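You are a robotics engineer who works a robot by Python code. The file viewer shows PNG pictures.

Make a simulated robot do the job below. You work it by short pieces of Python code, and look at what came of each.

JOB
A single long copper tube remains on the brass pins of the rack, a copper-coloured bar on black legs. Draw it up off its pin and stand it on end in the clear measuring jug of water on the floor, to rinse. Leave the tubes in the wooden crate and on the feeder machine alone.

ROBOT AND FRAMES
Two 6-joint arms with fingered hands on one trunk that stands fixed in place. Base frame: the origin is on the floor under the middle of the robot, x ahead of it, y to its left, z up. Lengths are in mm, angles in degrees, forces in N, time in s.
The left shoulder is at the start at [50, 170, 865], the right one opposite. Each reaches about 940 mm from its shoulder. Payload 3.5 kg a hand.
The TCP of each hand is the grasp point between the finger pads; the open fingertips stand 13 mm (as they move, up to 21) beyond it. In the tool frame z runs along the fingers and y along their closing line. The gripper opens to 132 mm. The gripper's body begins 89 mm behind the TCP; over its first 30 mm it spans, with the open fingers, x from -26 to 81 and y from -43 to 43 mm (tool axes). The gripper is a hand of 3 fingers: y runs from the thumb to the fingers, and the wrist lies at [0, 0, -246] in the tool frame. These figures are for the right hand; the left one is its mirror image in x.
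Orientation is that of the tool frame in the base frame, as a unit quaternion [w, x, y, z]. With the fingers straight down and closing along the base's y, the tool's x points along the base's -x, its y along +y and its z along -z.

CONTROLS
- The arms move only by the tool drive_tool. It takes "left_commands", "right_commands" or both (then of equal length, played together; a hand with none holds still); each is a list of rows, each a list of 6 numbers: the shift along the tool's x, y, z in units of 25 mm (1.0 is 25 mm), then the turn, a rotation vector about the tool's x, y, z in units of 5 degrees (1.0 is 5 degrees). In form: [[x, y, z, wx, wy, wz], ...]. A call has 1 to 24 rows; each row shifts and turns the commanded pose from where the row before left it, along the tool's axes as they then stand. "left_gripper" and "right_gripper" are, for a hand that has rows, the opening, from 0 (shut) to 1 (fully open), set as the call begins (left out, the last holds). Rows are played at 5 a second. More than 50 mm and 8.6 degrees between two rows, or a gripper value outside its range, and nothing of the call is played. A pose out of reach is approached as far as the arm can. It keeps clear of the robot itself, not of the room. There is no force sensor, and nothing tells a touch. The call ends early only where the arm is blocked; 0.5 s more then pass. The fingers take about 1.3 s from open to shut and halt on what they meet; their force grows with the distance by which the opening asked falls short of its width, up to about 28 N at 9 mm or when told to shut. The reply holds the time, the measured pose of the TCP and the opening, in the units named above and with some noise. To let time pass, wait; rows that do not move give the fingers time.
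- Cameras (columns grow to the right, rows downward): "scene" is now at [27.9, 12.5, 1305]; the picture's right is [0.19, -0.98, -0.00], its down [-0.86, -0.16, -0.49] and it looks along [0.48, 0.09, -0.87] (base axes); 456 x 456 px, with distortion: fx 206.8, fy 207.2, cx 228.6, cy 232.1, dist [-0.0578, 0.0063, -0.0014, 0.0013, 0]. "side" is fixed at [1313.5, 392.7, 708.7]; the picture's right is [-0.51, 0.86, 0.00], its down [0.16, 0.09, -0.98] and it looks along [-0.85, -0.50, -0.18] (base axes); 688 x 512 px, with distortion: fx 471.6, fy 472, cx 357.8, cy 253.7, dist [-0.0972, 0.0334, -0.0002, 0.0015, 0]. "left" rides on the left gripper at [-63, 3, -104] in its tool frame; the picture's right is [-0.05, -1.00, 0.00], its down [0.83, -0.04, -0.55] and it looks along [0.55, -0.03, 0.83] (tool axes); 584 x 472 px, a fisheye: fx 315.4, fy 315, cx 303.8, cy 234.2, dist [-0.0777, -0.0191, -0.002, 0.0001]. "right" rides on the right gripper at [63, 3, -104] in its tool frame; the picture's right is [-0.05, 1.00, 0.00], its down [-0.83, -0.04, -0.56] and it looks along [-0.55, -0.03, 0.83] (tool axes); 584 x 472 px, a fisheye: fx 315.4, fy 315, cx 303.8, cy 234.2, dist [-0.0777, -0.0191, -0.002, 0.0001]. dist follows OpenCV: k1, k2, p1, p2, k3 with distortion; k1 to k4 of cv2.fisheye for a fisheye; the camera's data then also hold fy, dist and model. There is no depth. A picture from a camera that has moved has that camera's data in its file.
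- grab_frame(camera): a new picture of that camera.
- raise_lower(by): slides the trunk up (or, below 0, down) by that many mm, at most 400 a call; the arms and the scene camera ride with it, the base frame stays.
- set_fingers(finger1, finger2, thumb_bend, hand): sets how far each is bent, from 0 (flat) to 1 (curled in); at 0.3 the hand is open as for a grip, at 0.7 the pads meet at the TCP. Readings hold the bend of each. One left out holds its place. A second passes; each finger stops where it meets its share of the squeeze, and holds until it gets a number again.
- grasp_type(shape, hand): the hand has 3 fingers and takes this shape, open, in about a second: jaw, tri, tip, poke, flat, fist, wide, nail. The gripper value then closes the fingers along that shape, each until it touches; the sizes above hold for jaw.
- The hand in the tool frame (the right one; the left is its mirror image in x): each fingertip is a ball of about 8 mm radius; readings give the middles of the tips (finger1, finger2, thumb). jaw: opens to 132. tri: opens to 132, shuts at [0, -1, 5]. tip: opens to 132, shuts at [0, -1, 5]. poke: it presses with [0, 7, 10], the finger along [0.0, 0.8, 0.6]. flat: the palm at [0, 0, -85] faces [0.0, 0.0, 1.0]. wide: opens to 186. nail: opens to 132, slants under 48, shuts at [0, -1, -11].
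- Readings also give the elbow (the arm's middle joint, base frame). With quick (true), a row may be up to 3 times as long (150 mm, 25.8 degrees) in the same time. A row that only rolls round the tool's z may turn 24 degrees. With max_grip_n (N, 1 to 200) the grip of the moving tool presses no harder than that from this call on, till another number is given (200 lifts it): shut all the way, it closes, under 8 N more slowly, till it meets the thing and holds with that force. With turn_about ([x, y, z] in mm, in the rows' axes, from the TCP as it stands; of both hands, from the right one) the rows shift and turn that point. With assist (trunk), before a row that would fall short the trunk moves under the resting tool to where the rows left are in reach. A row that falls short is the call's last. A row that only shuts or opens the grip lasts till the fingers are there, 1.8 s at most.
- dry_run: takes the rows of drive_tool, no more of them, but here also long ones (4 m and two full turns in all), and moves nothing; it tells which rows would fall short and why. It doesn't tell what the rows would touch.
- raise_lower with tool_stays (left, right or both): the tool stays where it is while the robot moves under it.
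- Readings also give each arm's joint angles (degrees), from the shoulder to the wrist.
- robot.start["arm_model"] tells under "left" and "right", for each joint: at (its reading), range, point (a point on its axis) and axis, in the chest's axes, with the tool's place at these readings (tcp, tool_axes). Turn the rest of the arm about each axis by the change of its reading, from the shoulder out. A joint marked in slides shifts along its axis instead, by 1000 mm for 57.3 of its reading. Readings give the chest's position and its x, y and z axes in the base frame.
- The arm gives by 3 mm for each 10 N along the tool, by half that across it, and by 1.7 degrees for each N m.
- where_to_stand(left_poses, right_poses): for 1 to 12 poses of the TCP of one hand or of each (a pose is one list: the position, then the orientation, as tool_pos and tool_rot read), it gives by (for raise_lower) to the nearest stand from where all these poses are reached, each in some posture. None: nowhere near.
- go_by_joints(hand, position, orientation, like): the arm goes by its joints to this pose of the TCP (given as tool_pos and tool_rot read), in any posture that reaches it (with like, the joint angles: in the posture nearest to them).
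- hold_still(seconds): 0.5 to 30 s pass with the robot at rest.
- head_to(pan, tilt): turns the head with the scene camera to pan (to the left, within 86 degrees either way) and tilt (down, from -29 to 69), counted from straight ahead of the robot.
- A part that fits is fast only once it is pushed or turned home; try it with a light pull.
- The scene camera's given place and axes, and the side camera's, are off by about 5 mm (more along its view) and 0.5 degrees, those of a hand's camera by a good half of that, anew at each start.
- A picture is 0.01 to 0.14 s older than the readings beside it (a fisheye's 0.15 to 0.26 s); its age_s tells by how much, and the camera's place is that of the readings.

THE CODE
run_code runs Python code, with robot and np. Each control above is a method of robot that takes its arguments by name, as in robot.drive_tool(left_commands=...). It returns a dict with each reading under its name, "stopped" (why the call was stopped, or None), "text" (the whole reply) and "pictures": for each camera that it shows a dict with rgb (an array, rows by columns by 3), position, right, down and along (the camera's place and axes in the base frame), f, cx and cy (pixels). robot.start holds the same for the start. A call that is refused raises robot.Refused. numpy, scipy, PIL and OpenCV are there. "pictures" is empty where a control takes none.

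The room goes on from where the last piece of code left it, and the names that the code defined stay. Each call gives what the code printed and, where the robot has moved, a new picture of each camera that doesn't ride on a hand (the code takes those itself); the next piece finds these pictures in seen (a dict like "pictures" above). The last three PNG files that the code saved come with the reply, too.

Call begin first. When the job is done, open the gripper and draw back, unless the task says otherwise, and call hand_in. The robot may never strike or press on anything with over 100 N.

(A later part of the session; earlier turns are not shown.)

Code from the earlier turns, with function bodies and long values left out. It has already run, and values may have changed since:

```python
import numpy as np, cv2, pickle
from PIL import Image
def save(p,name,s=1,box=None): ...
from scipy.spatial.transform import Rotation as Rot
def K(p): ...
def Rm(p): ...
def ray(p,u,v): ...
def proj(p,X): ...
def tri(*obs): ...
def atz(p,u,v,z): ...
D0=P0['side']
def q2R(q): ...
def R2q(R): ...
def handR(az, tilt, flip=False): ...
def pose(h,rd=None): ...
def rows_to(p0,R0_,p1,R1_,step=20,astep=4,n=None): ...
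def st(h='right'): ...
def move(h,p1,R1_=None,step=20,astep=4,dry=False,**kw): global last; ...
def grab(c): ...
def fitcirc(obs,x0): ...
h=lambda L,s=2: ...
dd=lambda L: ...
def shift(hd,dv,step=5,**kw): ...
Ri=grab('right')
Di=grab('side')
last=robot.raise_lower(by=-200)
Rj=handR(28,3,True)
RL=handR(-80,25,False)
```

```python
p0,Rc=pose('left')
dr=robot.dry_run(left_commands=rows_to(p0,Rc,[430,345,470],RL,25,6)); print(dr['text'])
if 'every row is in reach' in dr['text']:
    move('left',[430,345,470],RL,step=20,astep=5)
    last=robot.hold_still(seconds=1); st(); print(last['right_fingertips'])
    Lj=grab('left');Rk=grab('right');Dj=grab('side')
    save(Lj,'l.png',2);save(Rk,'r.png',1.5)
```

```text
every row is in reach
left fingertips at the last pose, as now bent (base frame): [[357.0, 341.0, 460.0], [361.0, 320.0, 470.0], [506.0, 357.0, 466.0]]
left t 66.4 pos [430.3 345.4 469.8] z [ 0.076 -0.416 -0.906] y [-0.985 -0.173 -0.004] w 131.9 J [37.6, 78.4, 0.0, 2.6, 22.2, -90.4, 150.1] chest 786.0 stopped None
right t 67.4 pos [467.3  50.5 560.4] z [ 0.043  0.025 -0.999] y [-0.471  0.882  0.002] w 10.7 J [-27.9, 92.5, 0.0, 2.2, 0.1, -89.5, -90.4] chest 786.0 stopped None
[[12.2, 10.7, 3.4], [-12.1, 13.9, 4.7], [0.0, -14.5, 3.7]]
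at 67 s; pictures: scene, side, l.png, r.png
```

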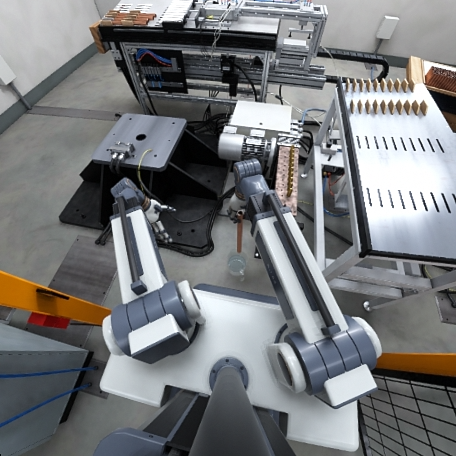

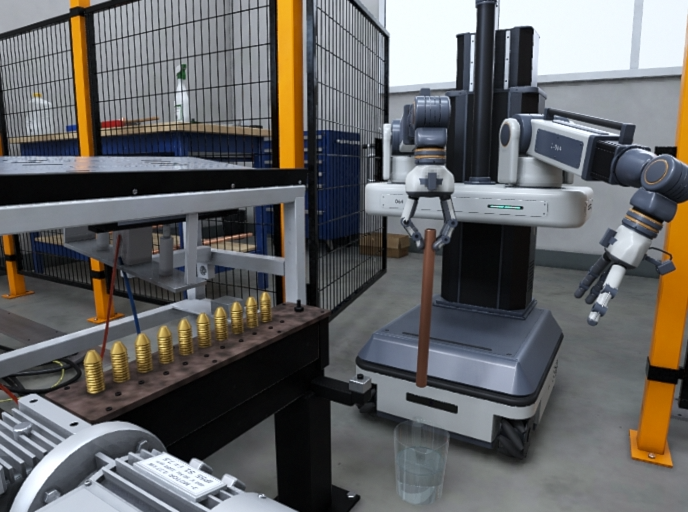

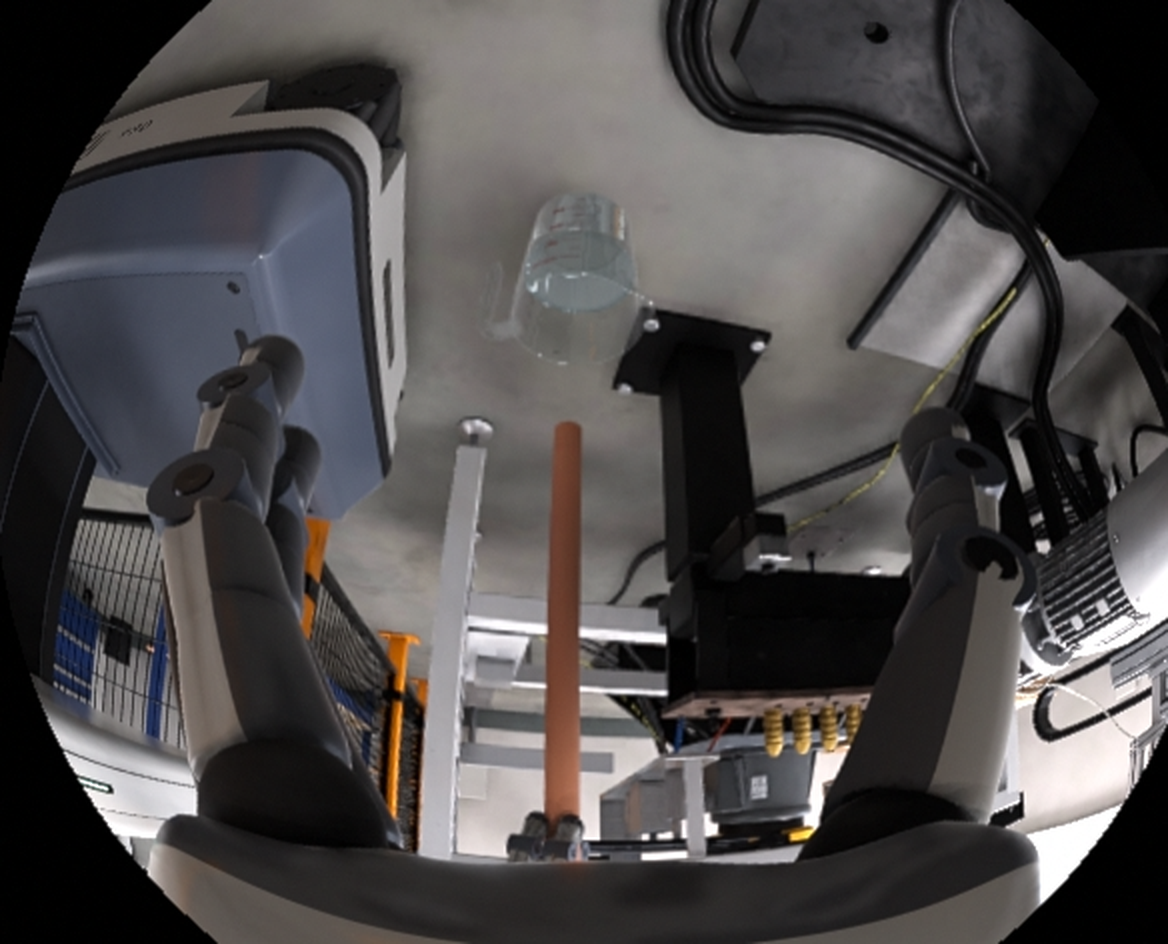

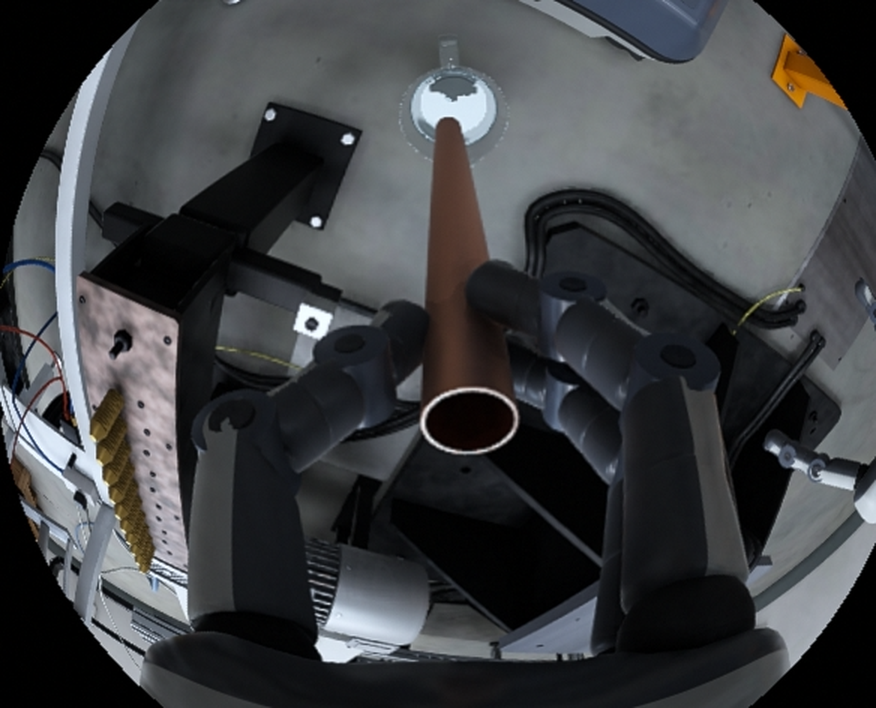

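```python
def tube_pts(p,A,B,half):
    # centre line of the copper-coloured band near the projected segment A-B
    uv=proj(p,np.linspace(A,B,200)); o=np.argsort(uv[:,1]); uv=uv[o]
    im=p['rgb'].astype(float); red=im[...,0]-0.5*(im[...,1]+im[...,2])
    pts=[]
    for v in range(int(uv[0,1])+1,int(uv[-1,1])):
        if not 0<=v<im.shape[0]: continue
        u0=int(round(np.interp(v,uv[:,1],uv[:,0]))); us=np.arange(u0-half,u0+half+1)
        w=red[v,us]; m=w.max()
        if m<18: continue
        w=np.clip((w-0.3*m)/(0.3*m),0,1)
        if w[0]>0 or w[-1]>0: continue
        pts.append(((us*w).sum()/w.sum(),v))
    return np.array(pts)
def plane(p,pts):
    D=np.array([ray(p,*q)[1] for q in pts]); keep=np.ones(len(D),bool)
    for _ in range(3):
        n=np.linalg.svd(D[keep])[2][2]; e=D@n; keep=np.abs(e)<max(2.5*e[keep].std(),3e-4)
    return n,n@np.array(p['position']),e[keep].std()*p['f'],keep.sum()
def axis(Lp,Dp,A,B):
    pl=[plane(Lp,tube_pts(Lp,A,B,22)),plane(Dp,tube_pts(Dp,A,B,14))]
    N=np.array([q[0] for q in pl]);c=np.array([q[1] for q in pl])
    at=lambda z:np.append(np.linalg.solve(N[:,:2],c-N[:,2]*z),z)
    d=at(1)-at(0); d/=np.linalg.norm(d)
    print('lean of top toward x,y (deg)',np.degrees(d[:2]).round(2),'at',at(A[2]).round(1),at(B[2]).round(1),'fit',[(round(q[2],2),int(q[3])) for q in pl])
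    return d,at
p,R=pose('right')
d,at=axis(Lj,Dj,p+[0,0,-290],p+[0,0,-35])
print('bottom',tri((Lj,*h([(568,431)])[0]),(Dj,421,384)))
print('jug in left cam: rim',tri((Lj,*h([(576,318)])[0]),(D0,421.5,433.5)),'water',tri((Lj,*h([(579,271)])[0]),(D0,420.6,460.5)))
save(Dj,'d.png',4,(370,210,490,512))
```

```text
lean of top toward x,y (deg) [1.22 2.29] at [463.1  44.9 270.4] [468.5  55.1 525.4] fit [(np.float64(0.1), 166), (np.float64(0.07), 114)]
bottom (array([463.2,  45.8, 261. ]), [0.7, 0.7])
jug in left cam: rim (array([462.4,  51.6, 145. ]), [2.2, 2.2]) water (array([462.1,  51.4,  79.1]), [1.6, 1.6])
at 67 s; pictures: d.png
```

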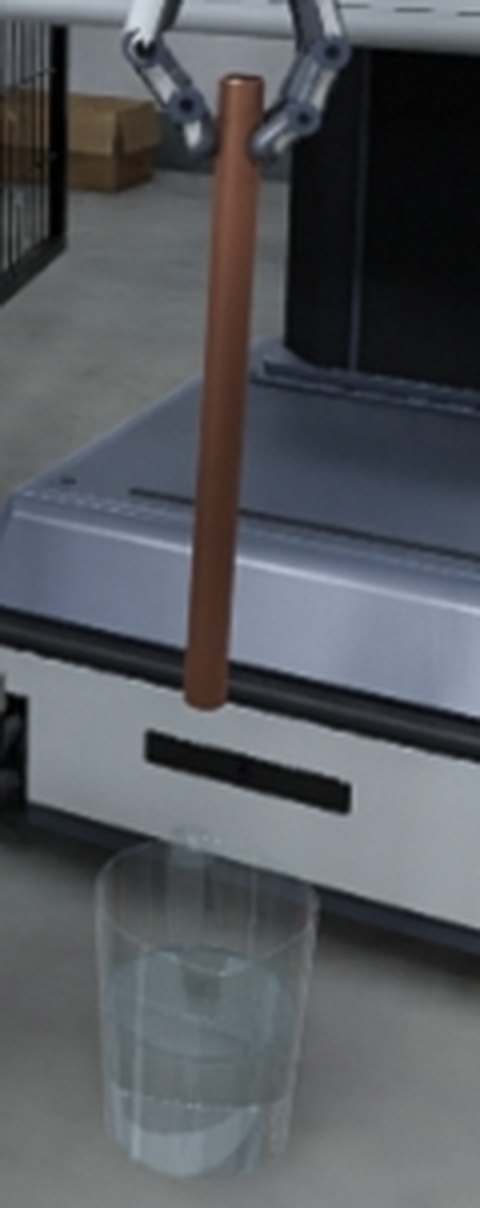

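```python
# check of the side camera's roll against the tube as it stood on its pin
n,c,e,k=plane(D0,tube_pts(D0,np.array([785,-147,460.]),np.array([785,-147,760.]),16)); print('side roll check deg',np.degrees(n[2]/np.hypot(*n[:2])),e,k)
def plumb(d,R):
    ax=np.cross(d,[0,0,1.]); return Rot.from_rotvec(ax).as_matrix()@R
p,R=pose('right'); Rn=plumb(d,R)
off=at(p[2])-p; print(off)
JUG=np.array([464.,50.5])
move('right',[JUG[0]-off[0],JUG[1]-off[1],480],Rn,step=8,astep=0.5)
last=robot.hold_still(seconds=1.5); st()
Lj=grab('left');Dj=grab('side');p,R=pose('right')
d,at=axis(Lj,Dj,p+[0,0,-290],p+[0,0,-35])
save(Lj,'l.png',2)
```

```text
side roll check deg -0.21090784819499975 0.10400954478034051 144
[1.94242367 5.98330603 0.        ]
right t 70.2 pos [461.8  44.6 479.4] z [ 0.072  0.065 -0.995] y [-0.473  0.881  0.024] w 10.7 J [-26.8, 82.2, 0.0, 1.5, 1.5, -76.8, -91.7] chest 786.0 stopped None
right t 71.7 pos [461.8  44.6 479.5] z [ 0.072  0.065 -0.995] y [-0.473  0.881  0.024] w 11.4 J [-26.8, 82.2, 0.0, 1.5, 1.5, -76.8, -91.7] chest 786.0 stopped None
lean of top toward x,y (deg) [-0.47 -0.39] at [466.   51.6 189.5] [463.9  49.9 444.5] fit [(np.float64(0.08), 138), (np.float64(0.09), 110)]
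at 72 s; pictures: scene, side, l.png
```

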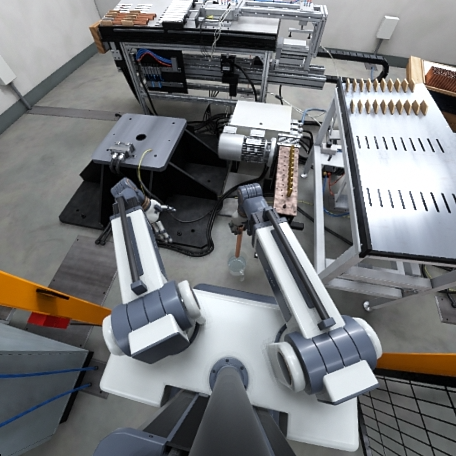

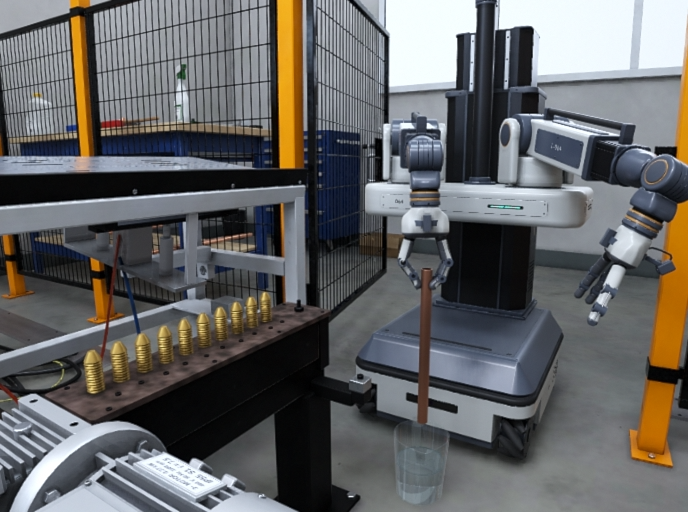

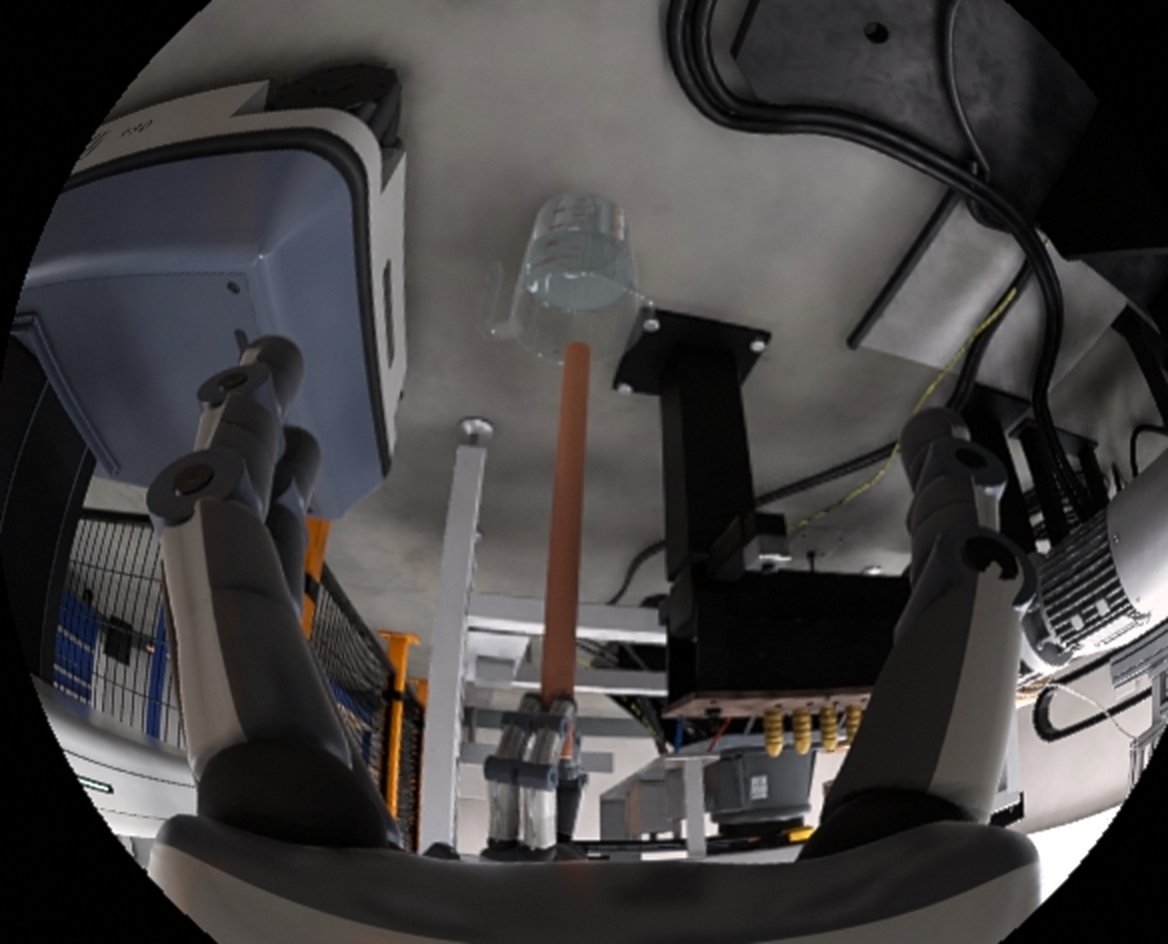

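```python
p,R=pose('right')
move('right',[p[0],p[1],326],R,step=7)
last=robot.hold_still(seconds=1); st()
Lj=grab('left');Dj=grab('side');p,R=pose('right')
d,at=axis(Lj,Dj,p+[0,0,-200],p+[0,0,-30])
save(Lj,'l.png',5,(230,80,350,300)); save(Dj,'d.png',5,(370,310,480,512)); save(grab('right'),'r.png',1.5)
```

```text
right t 76.4 pos [462.3  43.9 327. ] z [ 0.072  0.065 -0.995] y [-0.473  0.881  0.024] w 11.1 J [-26.6, 64.1, 0.0, 4.0, 1.7, -58.8, -92.3] chest 786.0 stopped None
right t 77.4 pos [462.3  43.9 327.3] z [ 0.072  0.065 -0.995] y [-0.473  0.881  0.024] w 11.1 J [-26.6, 64.2, 0.0, 4.0, 1.7, -58.9, -92.3] chest 786.0 stopped None
lean of top toward x,y (deg) [-1.35 -0.49] at [468.   49.8 127.3] [464.   48.3 297.3] fit [(np.float64(0.08), 80), (np.float64(0.1), 70)]
at 77 s; pictures: scene, side, l.png, d.png, r.png
```

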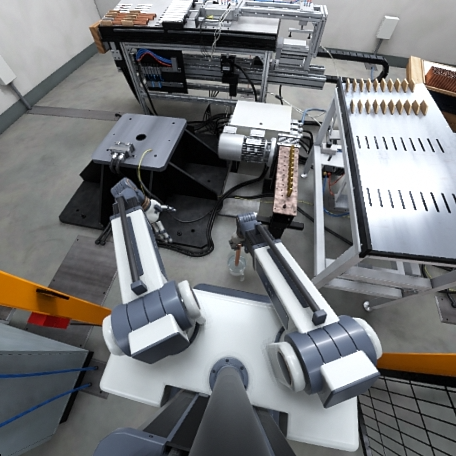

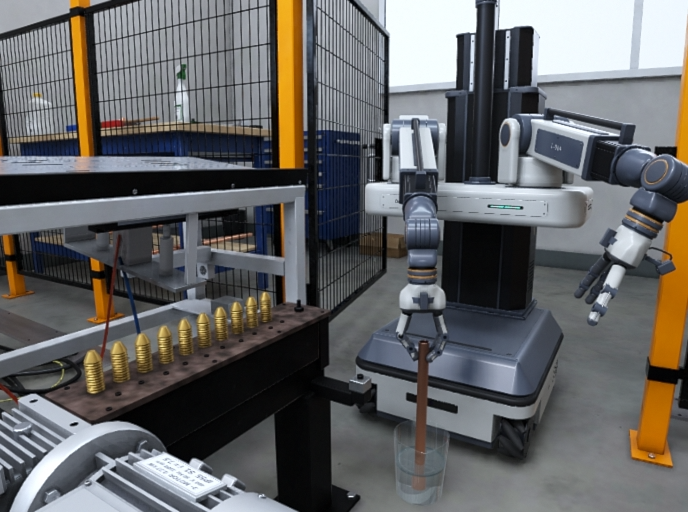

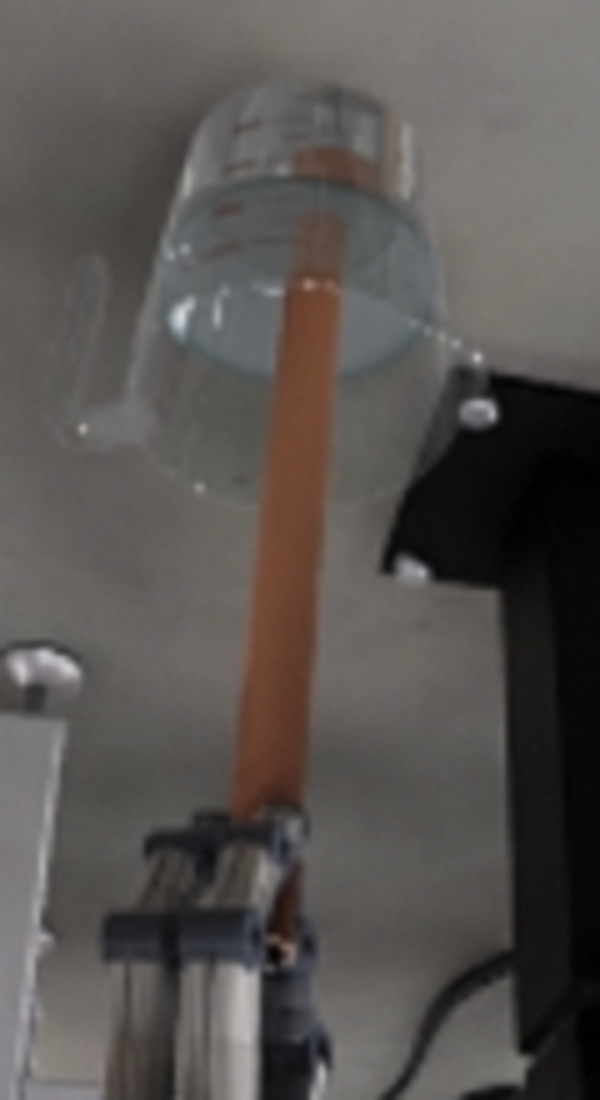

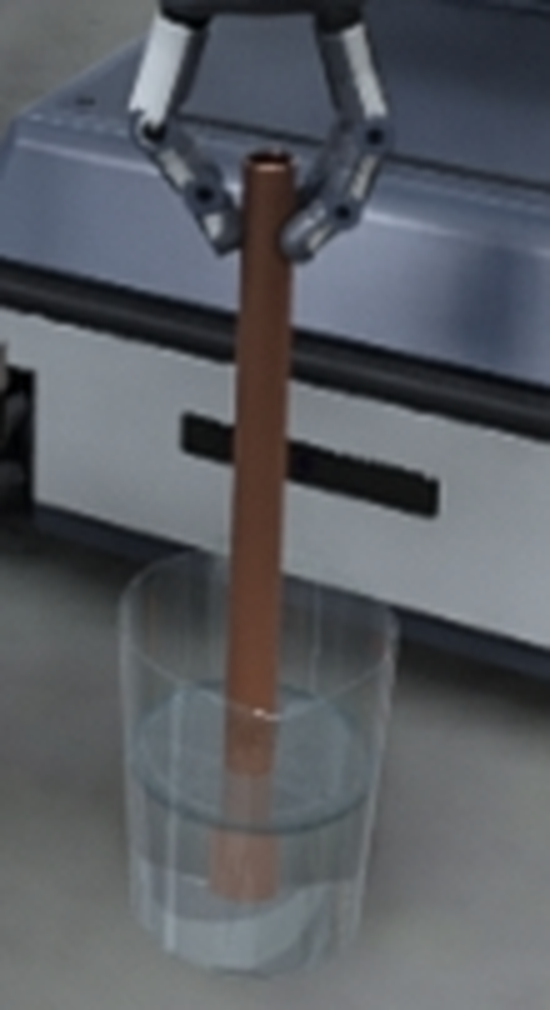

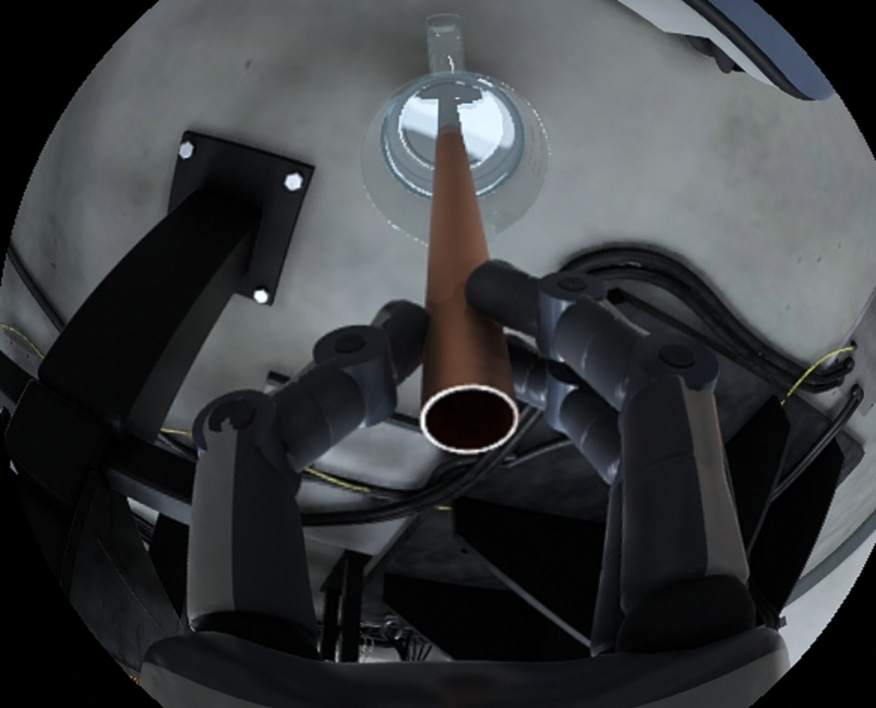

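```python
def topz(Dp,u,v,xy):
    o,dv=ray(Dp,u,v); t=((np.array(xy)-o[:2])@dv[:2])/(dv[:2]@dv[:2]); return (o+t*dv).round(1)
print('top now',topz(Dj,423.3,341.6,at(355)[:2]),'on rack',topz(D0,228.5,124.3,[785,-147]),topz(D0,237,330.5,[785,-147]))
def ring(Rp):
    im=Rp['rgb'].astype(float).mean(2)[245:312,275:352]
    dark=(Rp['rgb'][245:312,275:352].astype(float).sum(2)<75).astype(np.uint8)
    n,lab,stt,cen=cv2.connectedComponentsWithStats(dark); k=lab[33,38]
    return (cen[k]+[275,245]).round(2),int(stt[k,4])
p,R=pose('right'); Rn=plumb(d,R)
move('right',[p[0],p[1],316],Rn,step=3,astep=0.4)
last=robot.hold_still(seconds=0.5); st()
Lj=grab('left');Dj=grab('side');p,R=pose('right')
d,at=axis(Lj,Dj,p+[0,0,-190],p+[0,0,-30])
print(ring(grab('right')))
save(Dj,'d.png',5,(370,310,480,512))
```

```text
top now [462.8  47.3 355.9] on rack [ 784.4 -146.4  771.5] [ 785.6 -147.6  444. ]
right t 78.6 pos [460.7  41.6 315.8] z [ 0.046  0.055 -0.997] y [-0.472  0.881  0.027] w 11.1 J [-26.4, 63.3, 0.0, 4.5, 2.0, -59.5, -92.8] chest 786.0 stopped None
right t 79.1 pos [460.7  41.6 315.9] z [ 0.047  0.057 -0.997] y [-0.473  0.881  0.028] w 11.1 J [-26.4, 63.3, 0.0, 4.5, 2.0, -59.5, -92.8] chest 786.0 stopped None
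lean of top toward x,y (deg) [-0.18 -0.23] at [462.9  47.4 125.9] [462.4  46.8 285.9] fit [(np.float64(0.08), 73), (np.float64(0.08), 62)]
(array([312.54, 278.6 ]), 1727)
at 79 s; pictures: scene, side, d.png
```

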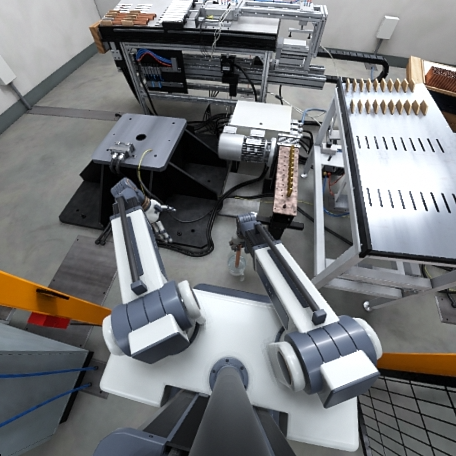

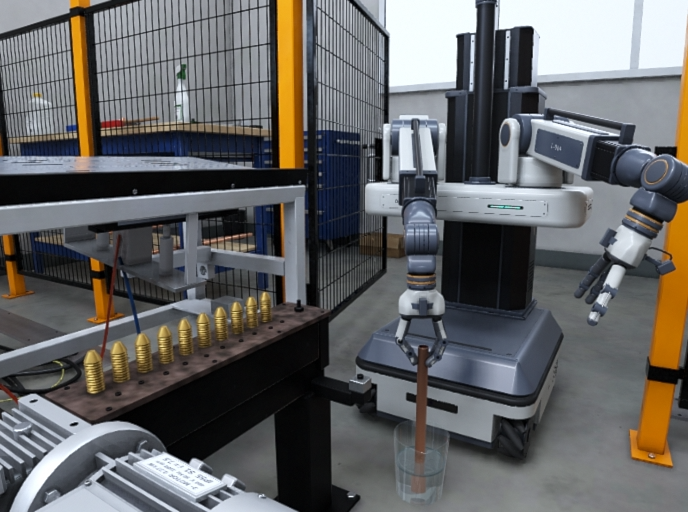

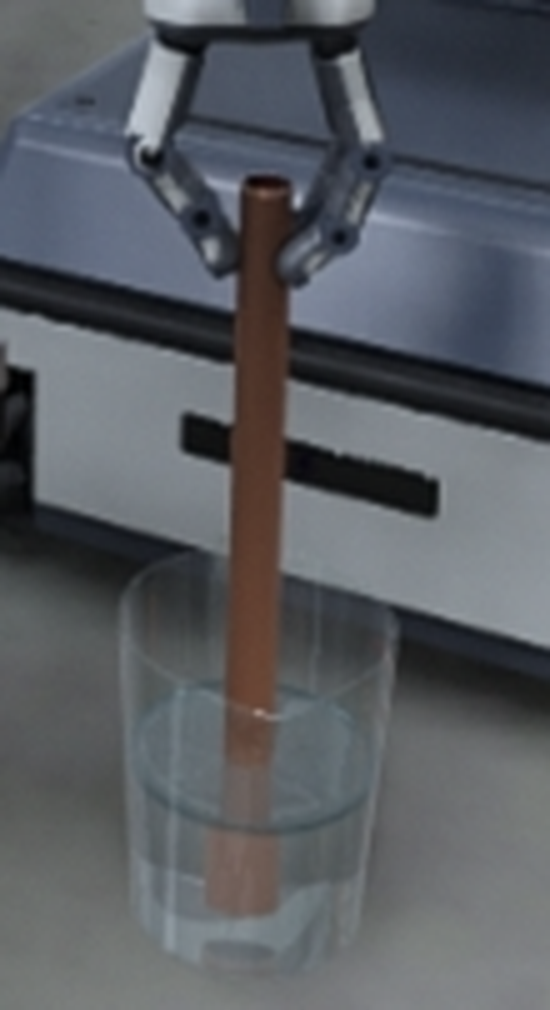

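```python
def down(mm):
    global last
    p,R=pose('right'); v=R.T@np.array([0,0,-mm])/25
    last=robot.drive_tool(right_commands=[[float(v[0]),float(v[1]),float(v[2]),0,0,0],[0]*6])
z0=pose('right')[0][2]; r0=ring(grab('right'))[0]; cmd=z0
for i in range(7):
    down(2); cmd-=2
    rg=ring(grab('right')); p,R=pose('right')
    print(round(cmd,1),p,rg,last['right_fingertips'],last['stopped'])
    if p[2]-cmd>2.0 or abs(rg[0][1]-r0[1])>1.5 or last['stopped']: break
Lj=grab('left');Dj=grab('side');p,R=pose('right')
d,at=axis(Lj,Dj,p+[0,0,-180],p+[0,0,-30])
save(Dj,'d.png',5,(370,310,480,512))
```

```text
313.9 [460.9  43.7 314.1] (array([312.76, 278.89]), 1730) [[11.5, 11.3, 5.5], [-12.1, 13.9, 4.7], [0.0, -14.5, 3.7]] None
311.9 [461.7  42.4 312.7] (array([312.44, 278.7 ]), 1728) [[11.5, 11.3, 5.5], [-12.1, 13.9, 4.7], [0.0, -14.5, 3.7]] None
309.9 [461.   43.7 309.6] (array([312.67, 278.66]), 1744) [[11.5, 11.3, 5.5], [-12.1, 13.9, 4.7], [0.0, -14.5, 3.7]] None
307.9 [460.1  42.9 306.5] (array([312.77, 278.77]), 1745) [[11.5, 11.3, 5.5], [-12.1, 13.9, 4.7], [0.0, -14.5, 3.7]] None
305.9 [460.2  43.1 307.1] (array([312.73, 278.88]), 1733) [[11.5, 11.3, 5.5], [-12.1, 13.9, 4.7], [0.0, -14.5, 3.7]] None
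303.9 [460.5  43.3 306.8] (array([312.92, 279.43]), 1728) [[11.5, 11.3, 5.5], [-12.1, 13.9, 4.7], [0.0, -14.5, 3.7]] None
lean of top toward x,y (deg) [-0.17 -0.  ] at [462.4  48.  126.8] [462.   47.9 276.8] fit [(np.float64(0.06), 67), (np.float64(0.1), 63)]
at 83 s; pictures: scene, side, d.png
```

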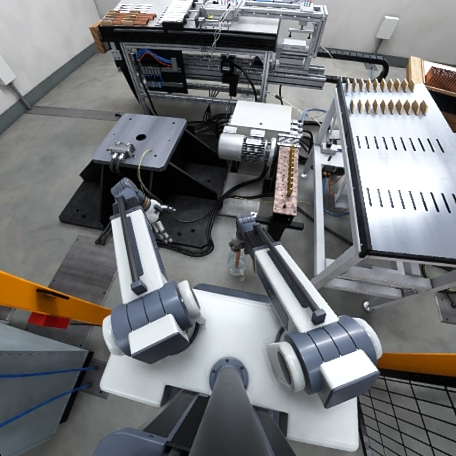

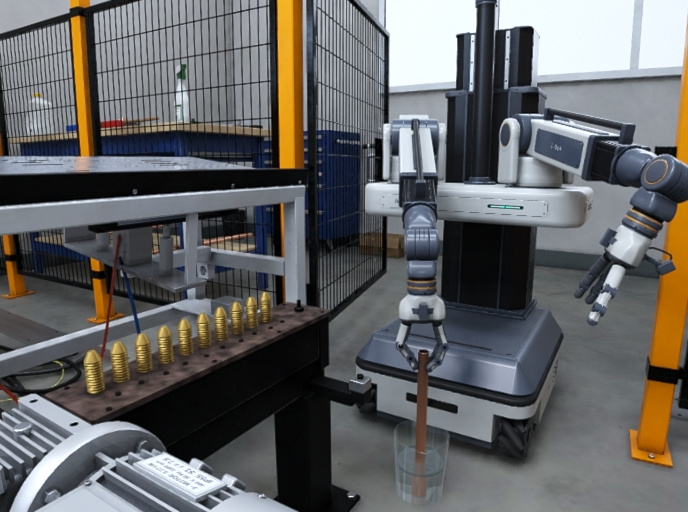

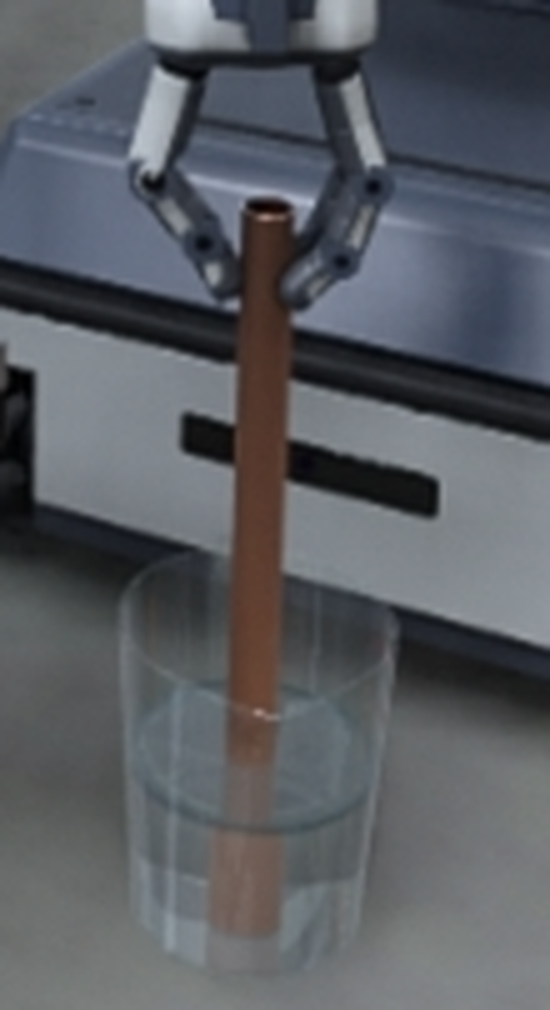

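```python
down(-1.0); st()
for g in (10,4,1.5):
    last=robot.drive_tool(right_commands=[[0]*6]*4,right_gripper=0,max_grip_n=g); st(); print(ring(grab('right')))
last=robot.drive_tool(right_commands=[[0]*6]*5,right_gripper=19/132); st(); print(last['right_fingertips'])
for i in range(3):
    last=robot.hold_still(seconds=1); print(ring(grab('right')))
Lj=grab('left');Dj=grab('side');p,R=pose('right')
d,at=axis(Lj,Dj,p+[0,0,-180],p+[0,0,-30])
save(Dj,'d.png',5,(370,310,480,512)); save(grab('right'),'r.png',1.5)
```

```text
right t 83.0 pos [460.9  42.2 305.2] z [ 0.048  0.055 -0.997] y [-0.473  0.881  0.026] w 11.1 J [-26.4, 62.3, 0.0, 4.8, 2.1, -58.5, -92.8] chest 786.0 stopped None
right t 84.2 pos [461.   42.2 305.4] z [ 0.048  0.055 -0.997] y [-0.473  0.881  0.026] w 11.7 J [-26.4, 62.3, 0.0, 4.8, 2.1, -58.5, -92.8] chest 786.1 stopped None
(array([313.65, 279.04]), 1710)
right t 85.3 pos [461.   42.2 305.6] z [ 0.048  0.055 -0.997] y [-0.473  0.881  0.026] w 11.7 J [-26.4, 62.4, 0.0, 4.8, 2.1, -58.5, -92.8] chest 786.0 stopped None
(array([313.  , 278.34]), 1738)
right t 86.3 pos [461.   42.2 305.5] z [ 0.048  0.055 -0.997] y [-0.473  0.881  0.026] w 12.8 J [-26.4, 62.3, 0.0, 4.8, 2.1, -58.5, -92.8] chest 786.0 stopped None
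(array([312.76, 278.44]), 1729)
right t 87.9 pos [461.   43.1 305.2] z [ 0.048  0.055 -0.997] y [-0.473  0.881  0.026] w 17.5 J [-26.4, 62.3, 0.0, 4.8, 2.0, -58.4, -92.8] chest 786.0 stopped None
[[11.6, 17.1, 4.5], [-12.5, 17.8, 6.6], [0.6, -18.7, 5.4]]
(array([311.46, 281.09]), 1742)
(array([311.46, 281.08]), 1745)
(array([311.5 , 281.05]), 1745)
lean of top toward x,y (deg) [ 0.11 -0.34] at [462.5  47.8 125.2] [462.8  46.9 275.2] fit [(np.float64(0.08), 68), (np.float64(0.05), 55)]
at 91 s; pictures: scene, side, d.png, r.png
```

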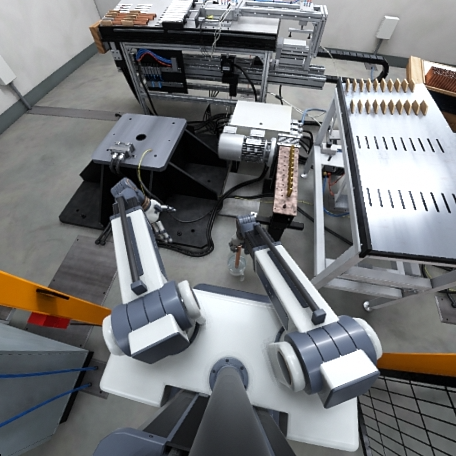

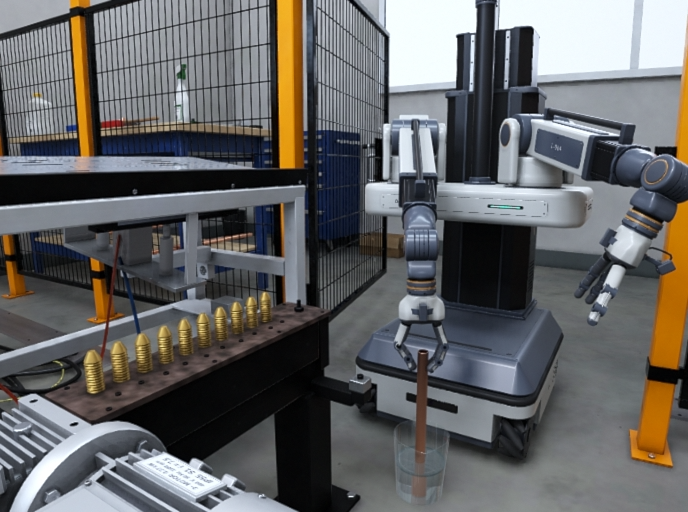

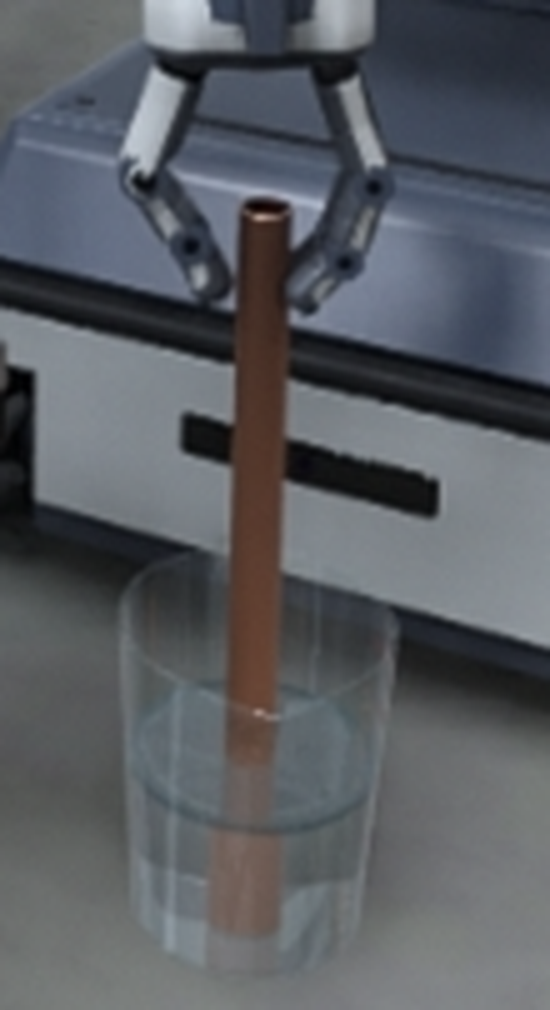

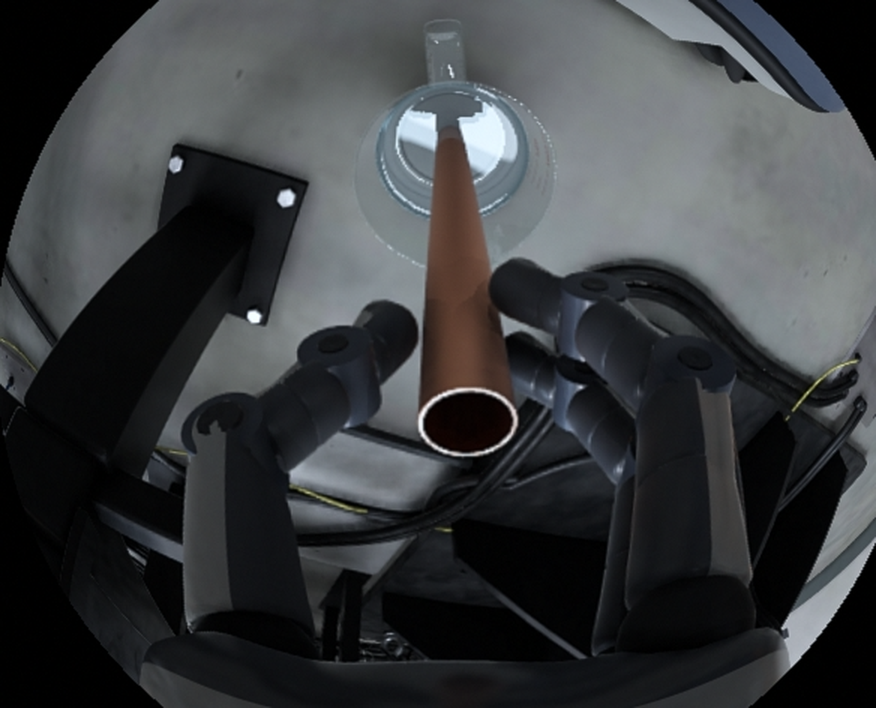

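```python
last=robot.drive_tool(right_commands=[[0]*6]*4,right_gripper=40/132,max_grip_n=200); st()
last=robot.hold_still(seconds=2); r1=ring(grab('right')); print(r1)
last=robot.drive_tool(right_commands=[[0]*6]*6,right_gripper=1.0); st()
last=robot.hold_still(seconds=2); r2=ring(grab('right')); print(r2)
if np.linalg.norm(r2[0]-[311.5,281.05])<4:
    shift('right',[0,0,70],step=7)
    shift('right',[0,0,190],step=15)
last=robot.hold_still(seconds=10)
Lj=grab('left');Dj=grab('side')
d,at=axis(Lj,Dj,np.array([462.5,47.5,120]),np.array([462.5,47.5,320]))
save(Dj,'d.png',5,(370,310,480,512)); save(grab('right'),'r.png',1.5); save(Lj,'l.png',1.5)
```

```text
right t 92.3 pos [461.   43.  305.2] z [ 0.048  0.055 -0.997] y [-0.473  0.881  0.026] w 37.8 J [-26.4, 62.3, 0.0, 4.8, 2.0, -58.4, -92.8] chest 786.0 stopped None
(array([320.23, 281.76]), 1708)
right t 96.5 pos [461.   43.1 305.2] z [ 0.048  0.055 -0.997] y [-0.473  0.881  0.026] w 131.4 J [-26.4, 62.3, 0.0, 4.8, 2.0, -58.4, -92.8] chest 786.0 stopped None
(array([320.21, 281.81]), 1696)
lean of top toward x,y (deg) [0.97 0.68] at [461.1  48.3 120. ] [464.5  50.7 320. ] fit [(np.float64(0.41), 96), (np.float64(0.08), 82)]
at 109 s; pictures: scene, side, d.png, r.png, l.png
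```

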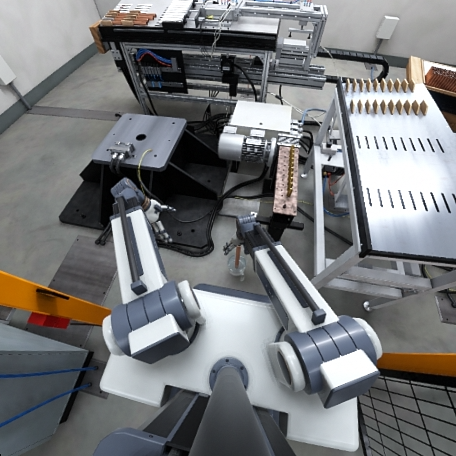

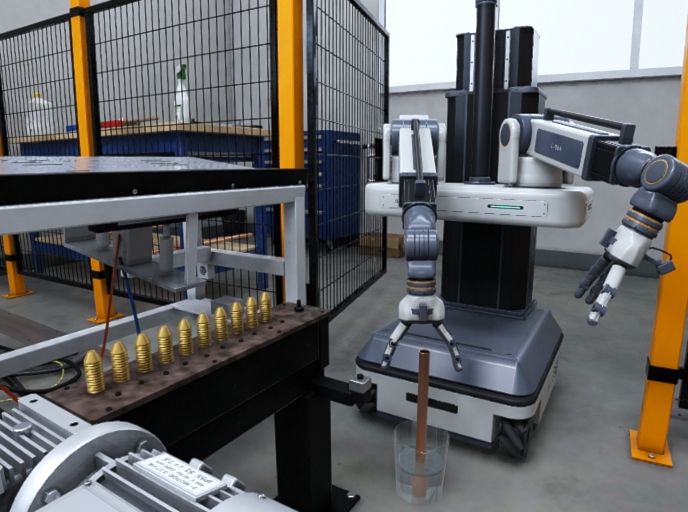

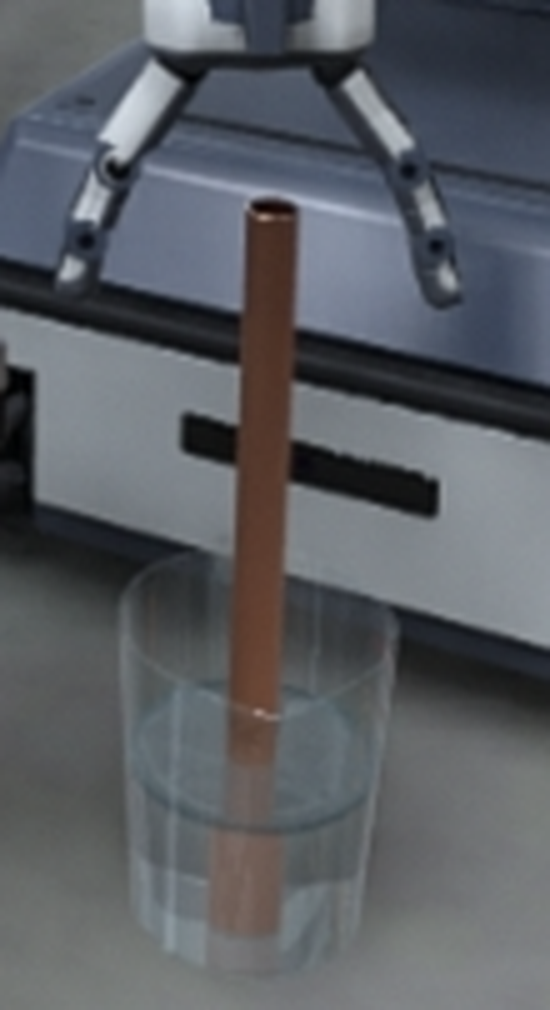

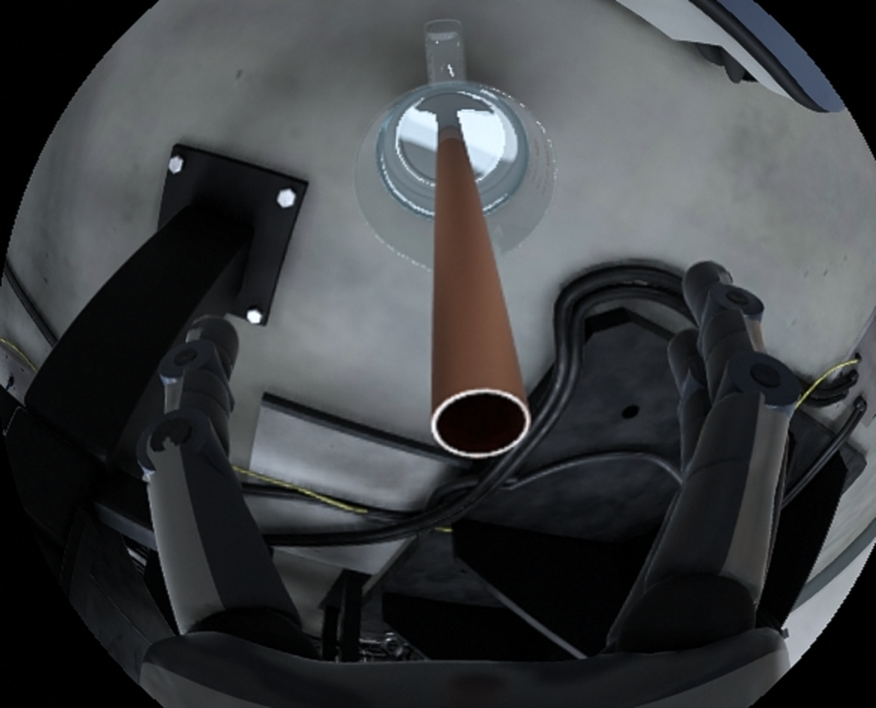

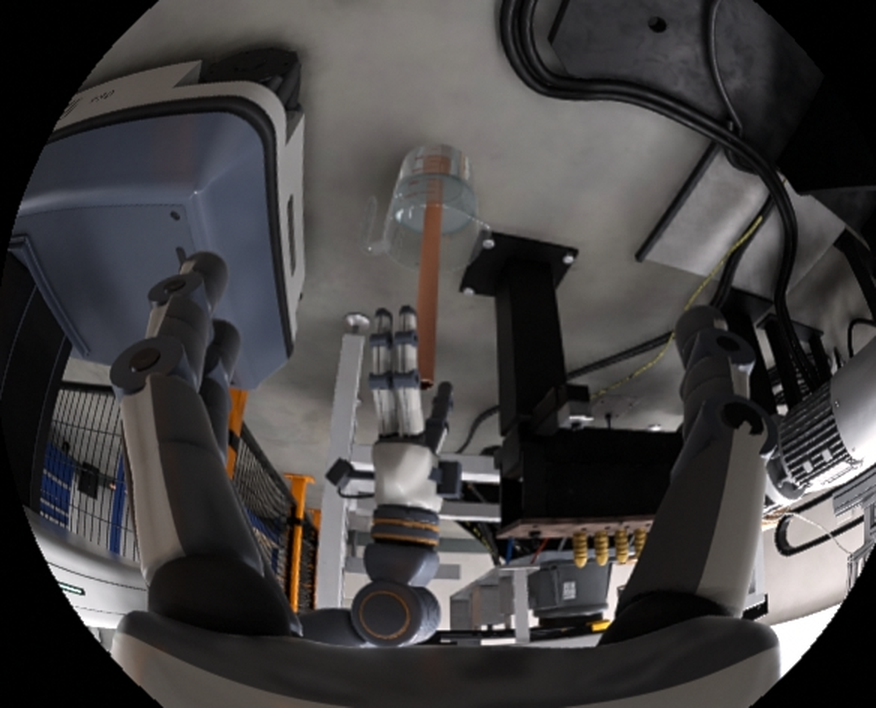

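```python
r3=ring(grab('right')); print(r3)
if np.linalg.norm(r3[0]-r2[0])<1:
    shift('right',[0,0,70],step=7)
    shift('right',[0,0,230],step=15)
    shift('left',[40,0,150],step=15)
last=robot.hold_still(seconds=3)
La_=grab('left');Da_=grab('side')
axis(La_,Da_,np.array([462.5,47.5,120]),np.array([462.5,47.5,315]))
last=robot.hold_still(seconds=20)
Lj=grab('left');Dj=grab('side')
d,at=axis(Lj,Dj,np.array([462.5,47.5,120]),np.array([462.5,47.5,315]))
im=Image.fromarray(np.hstack([D0['rgb'][310:512,370:480],Dj['rgb'][310:512,370:480]])).resize((880,808),Image.LANCZOS); im.save('d.png')
save(grab('right'),'r.png',1.5); save(Lj,'l.png',1.5)
```

```text
(array([320.24, 281.71]), 1711)
right t 110.9 pos [460.9  42.7 374.4] z [ 0.048  0.055 -0.997] y [-0.473  0.881  0.026] w 131.4 J [-26.3, 69.7, 0.0, 3.2, 1.9, -65.8, -92.6] chest 786.0 stopped None
right t 114.4 pos [462.2  42.7 603.1] z [ 0.048  0.055 -0.997] y [-0.473  0.881  0.026] w 131.4 J [-26.4, 98.1, 0.0, 1.8, 1.7, -94.2, -91.6] chest 786.0 stopped None
left t 117.1 pos [468.1 346.2 620.5] z [ 0.077 -0.415 -0.907] y [-0.985 -0.171 -0.005] w 131.9 J [34.8, 96.8, 0.0, 4.1, 23.7, -106.3, 159.8] chest 786.0 stopped None
lean of top toward x,y (deg) [-0.01  0.32] at [461.2  48.3 120. ] [461.2  49.3 315. ] fit [(np.float64(0.06), 62), (np.float64(0.1), 83)]
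lean of top toward x,y (deg) [0.01 0.33] at [461.1  48.2 120. ] [461.2  49.4 315. ] fit [(np.float64(0.05), 62), (np.float64(0.1), 82)]
at 140 s; pictures: scene, side, d.png, r.png, l.png
```

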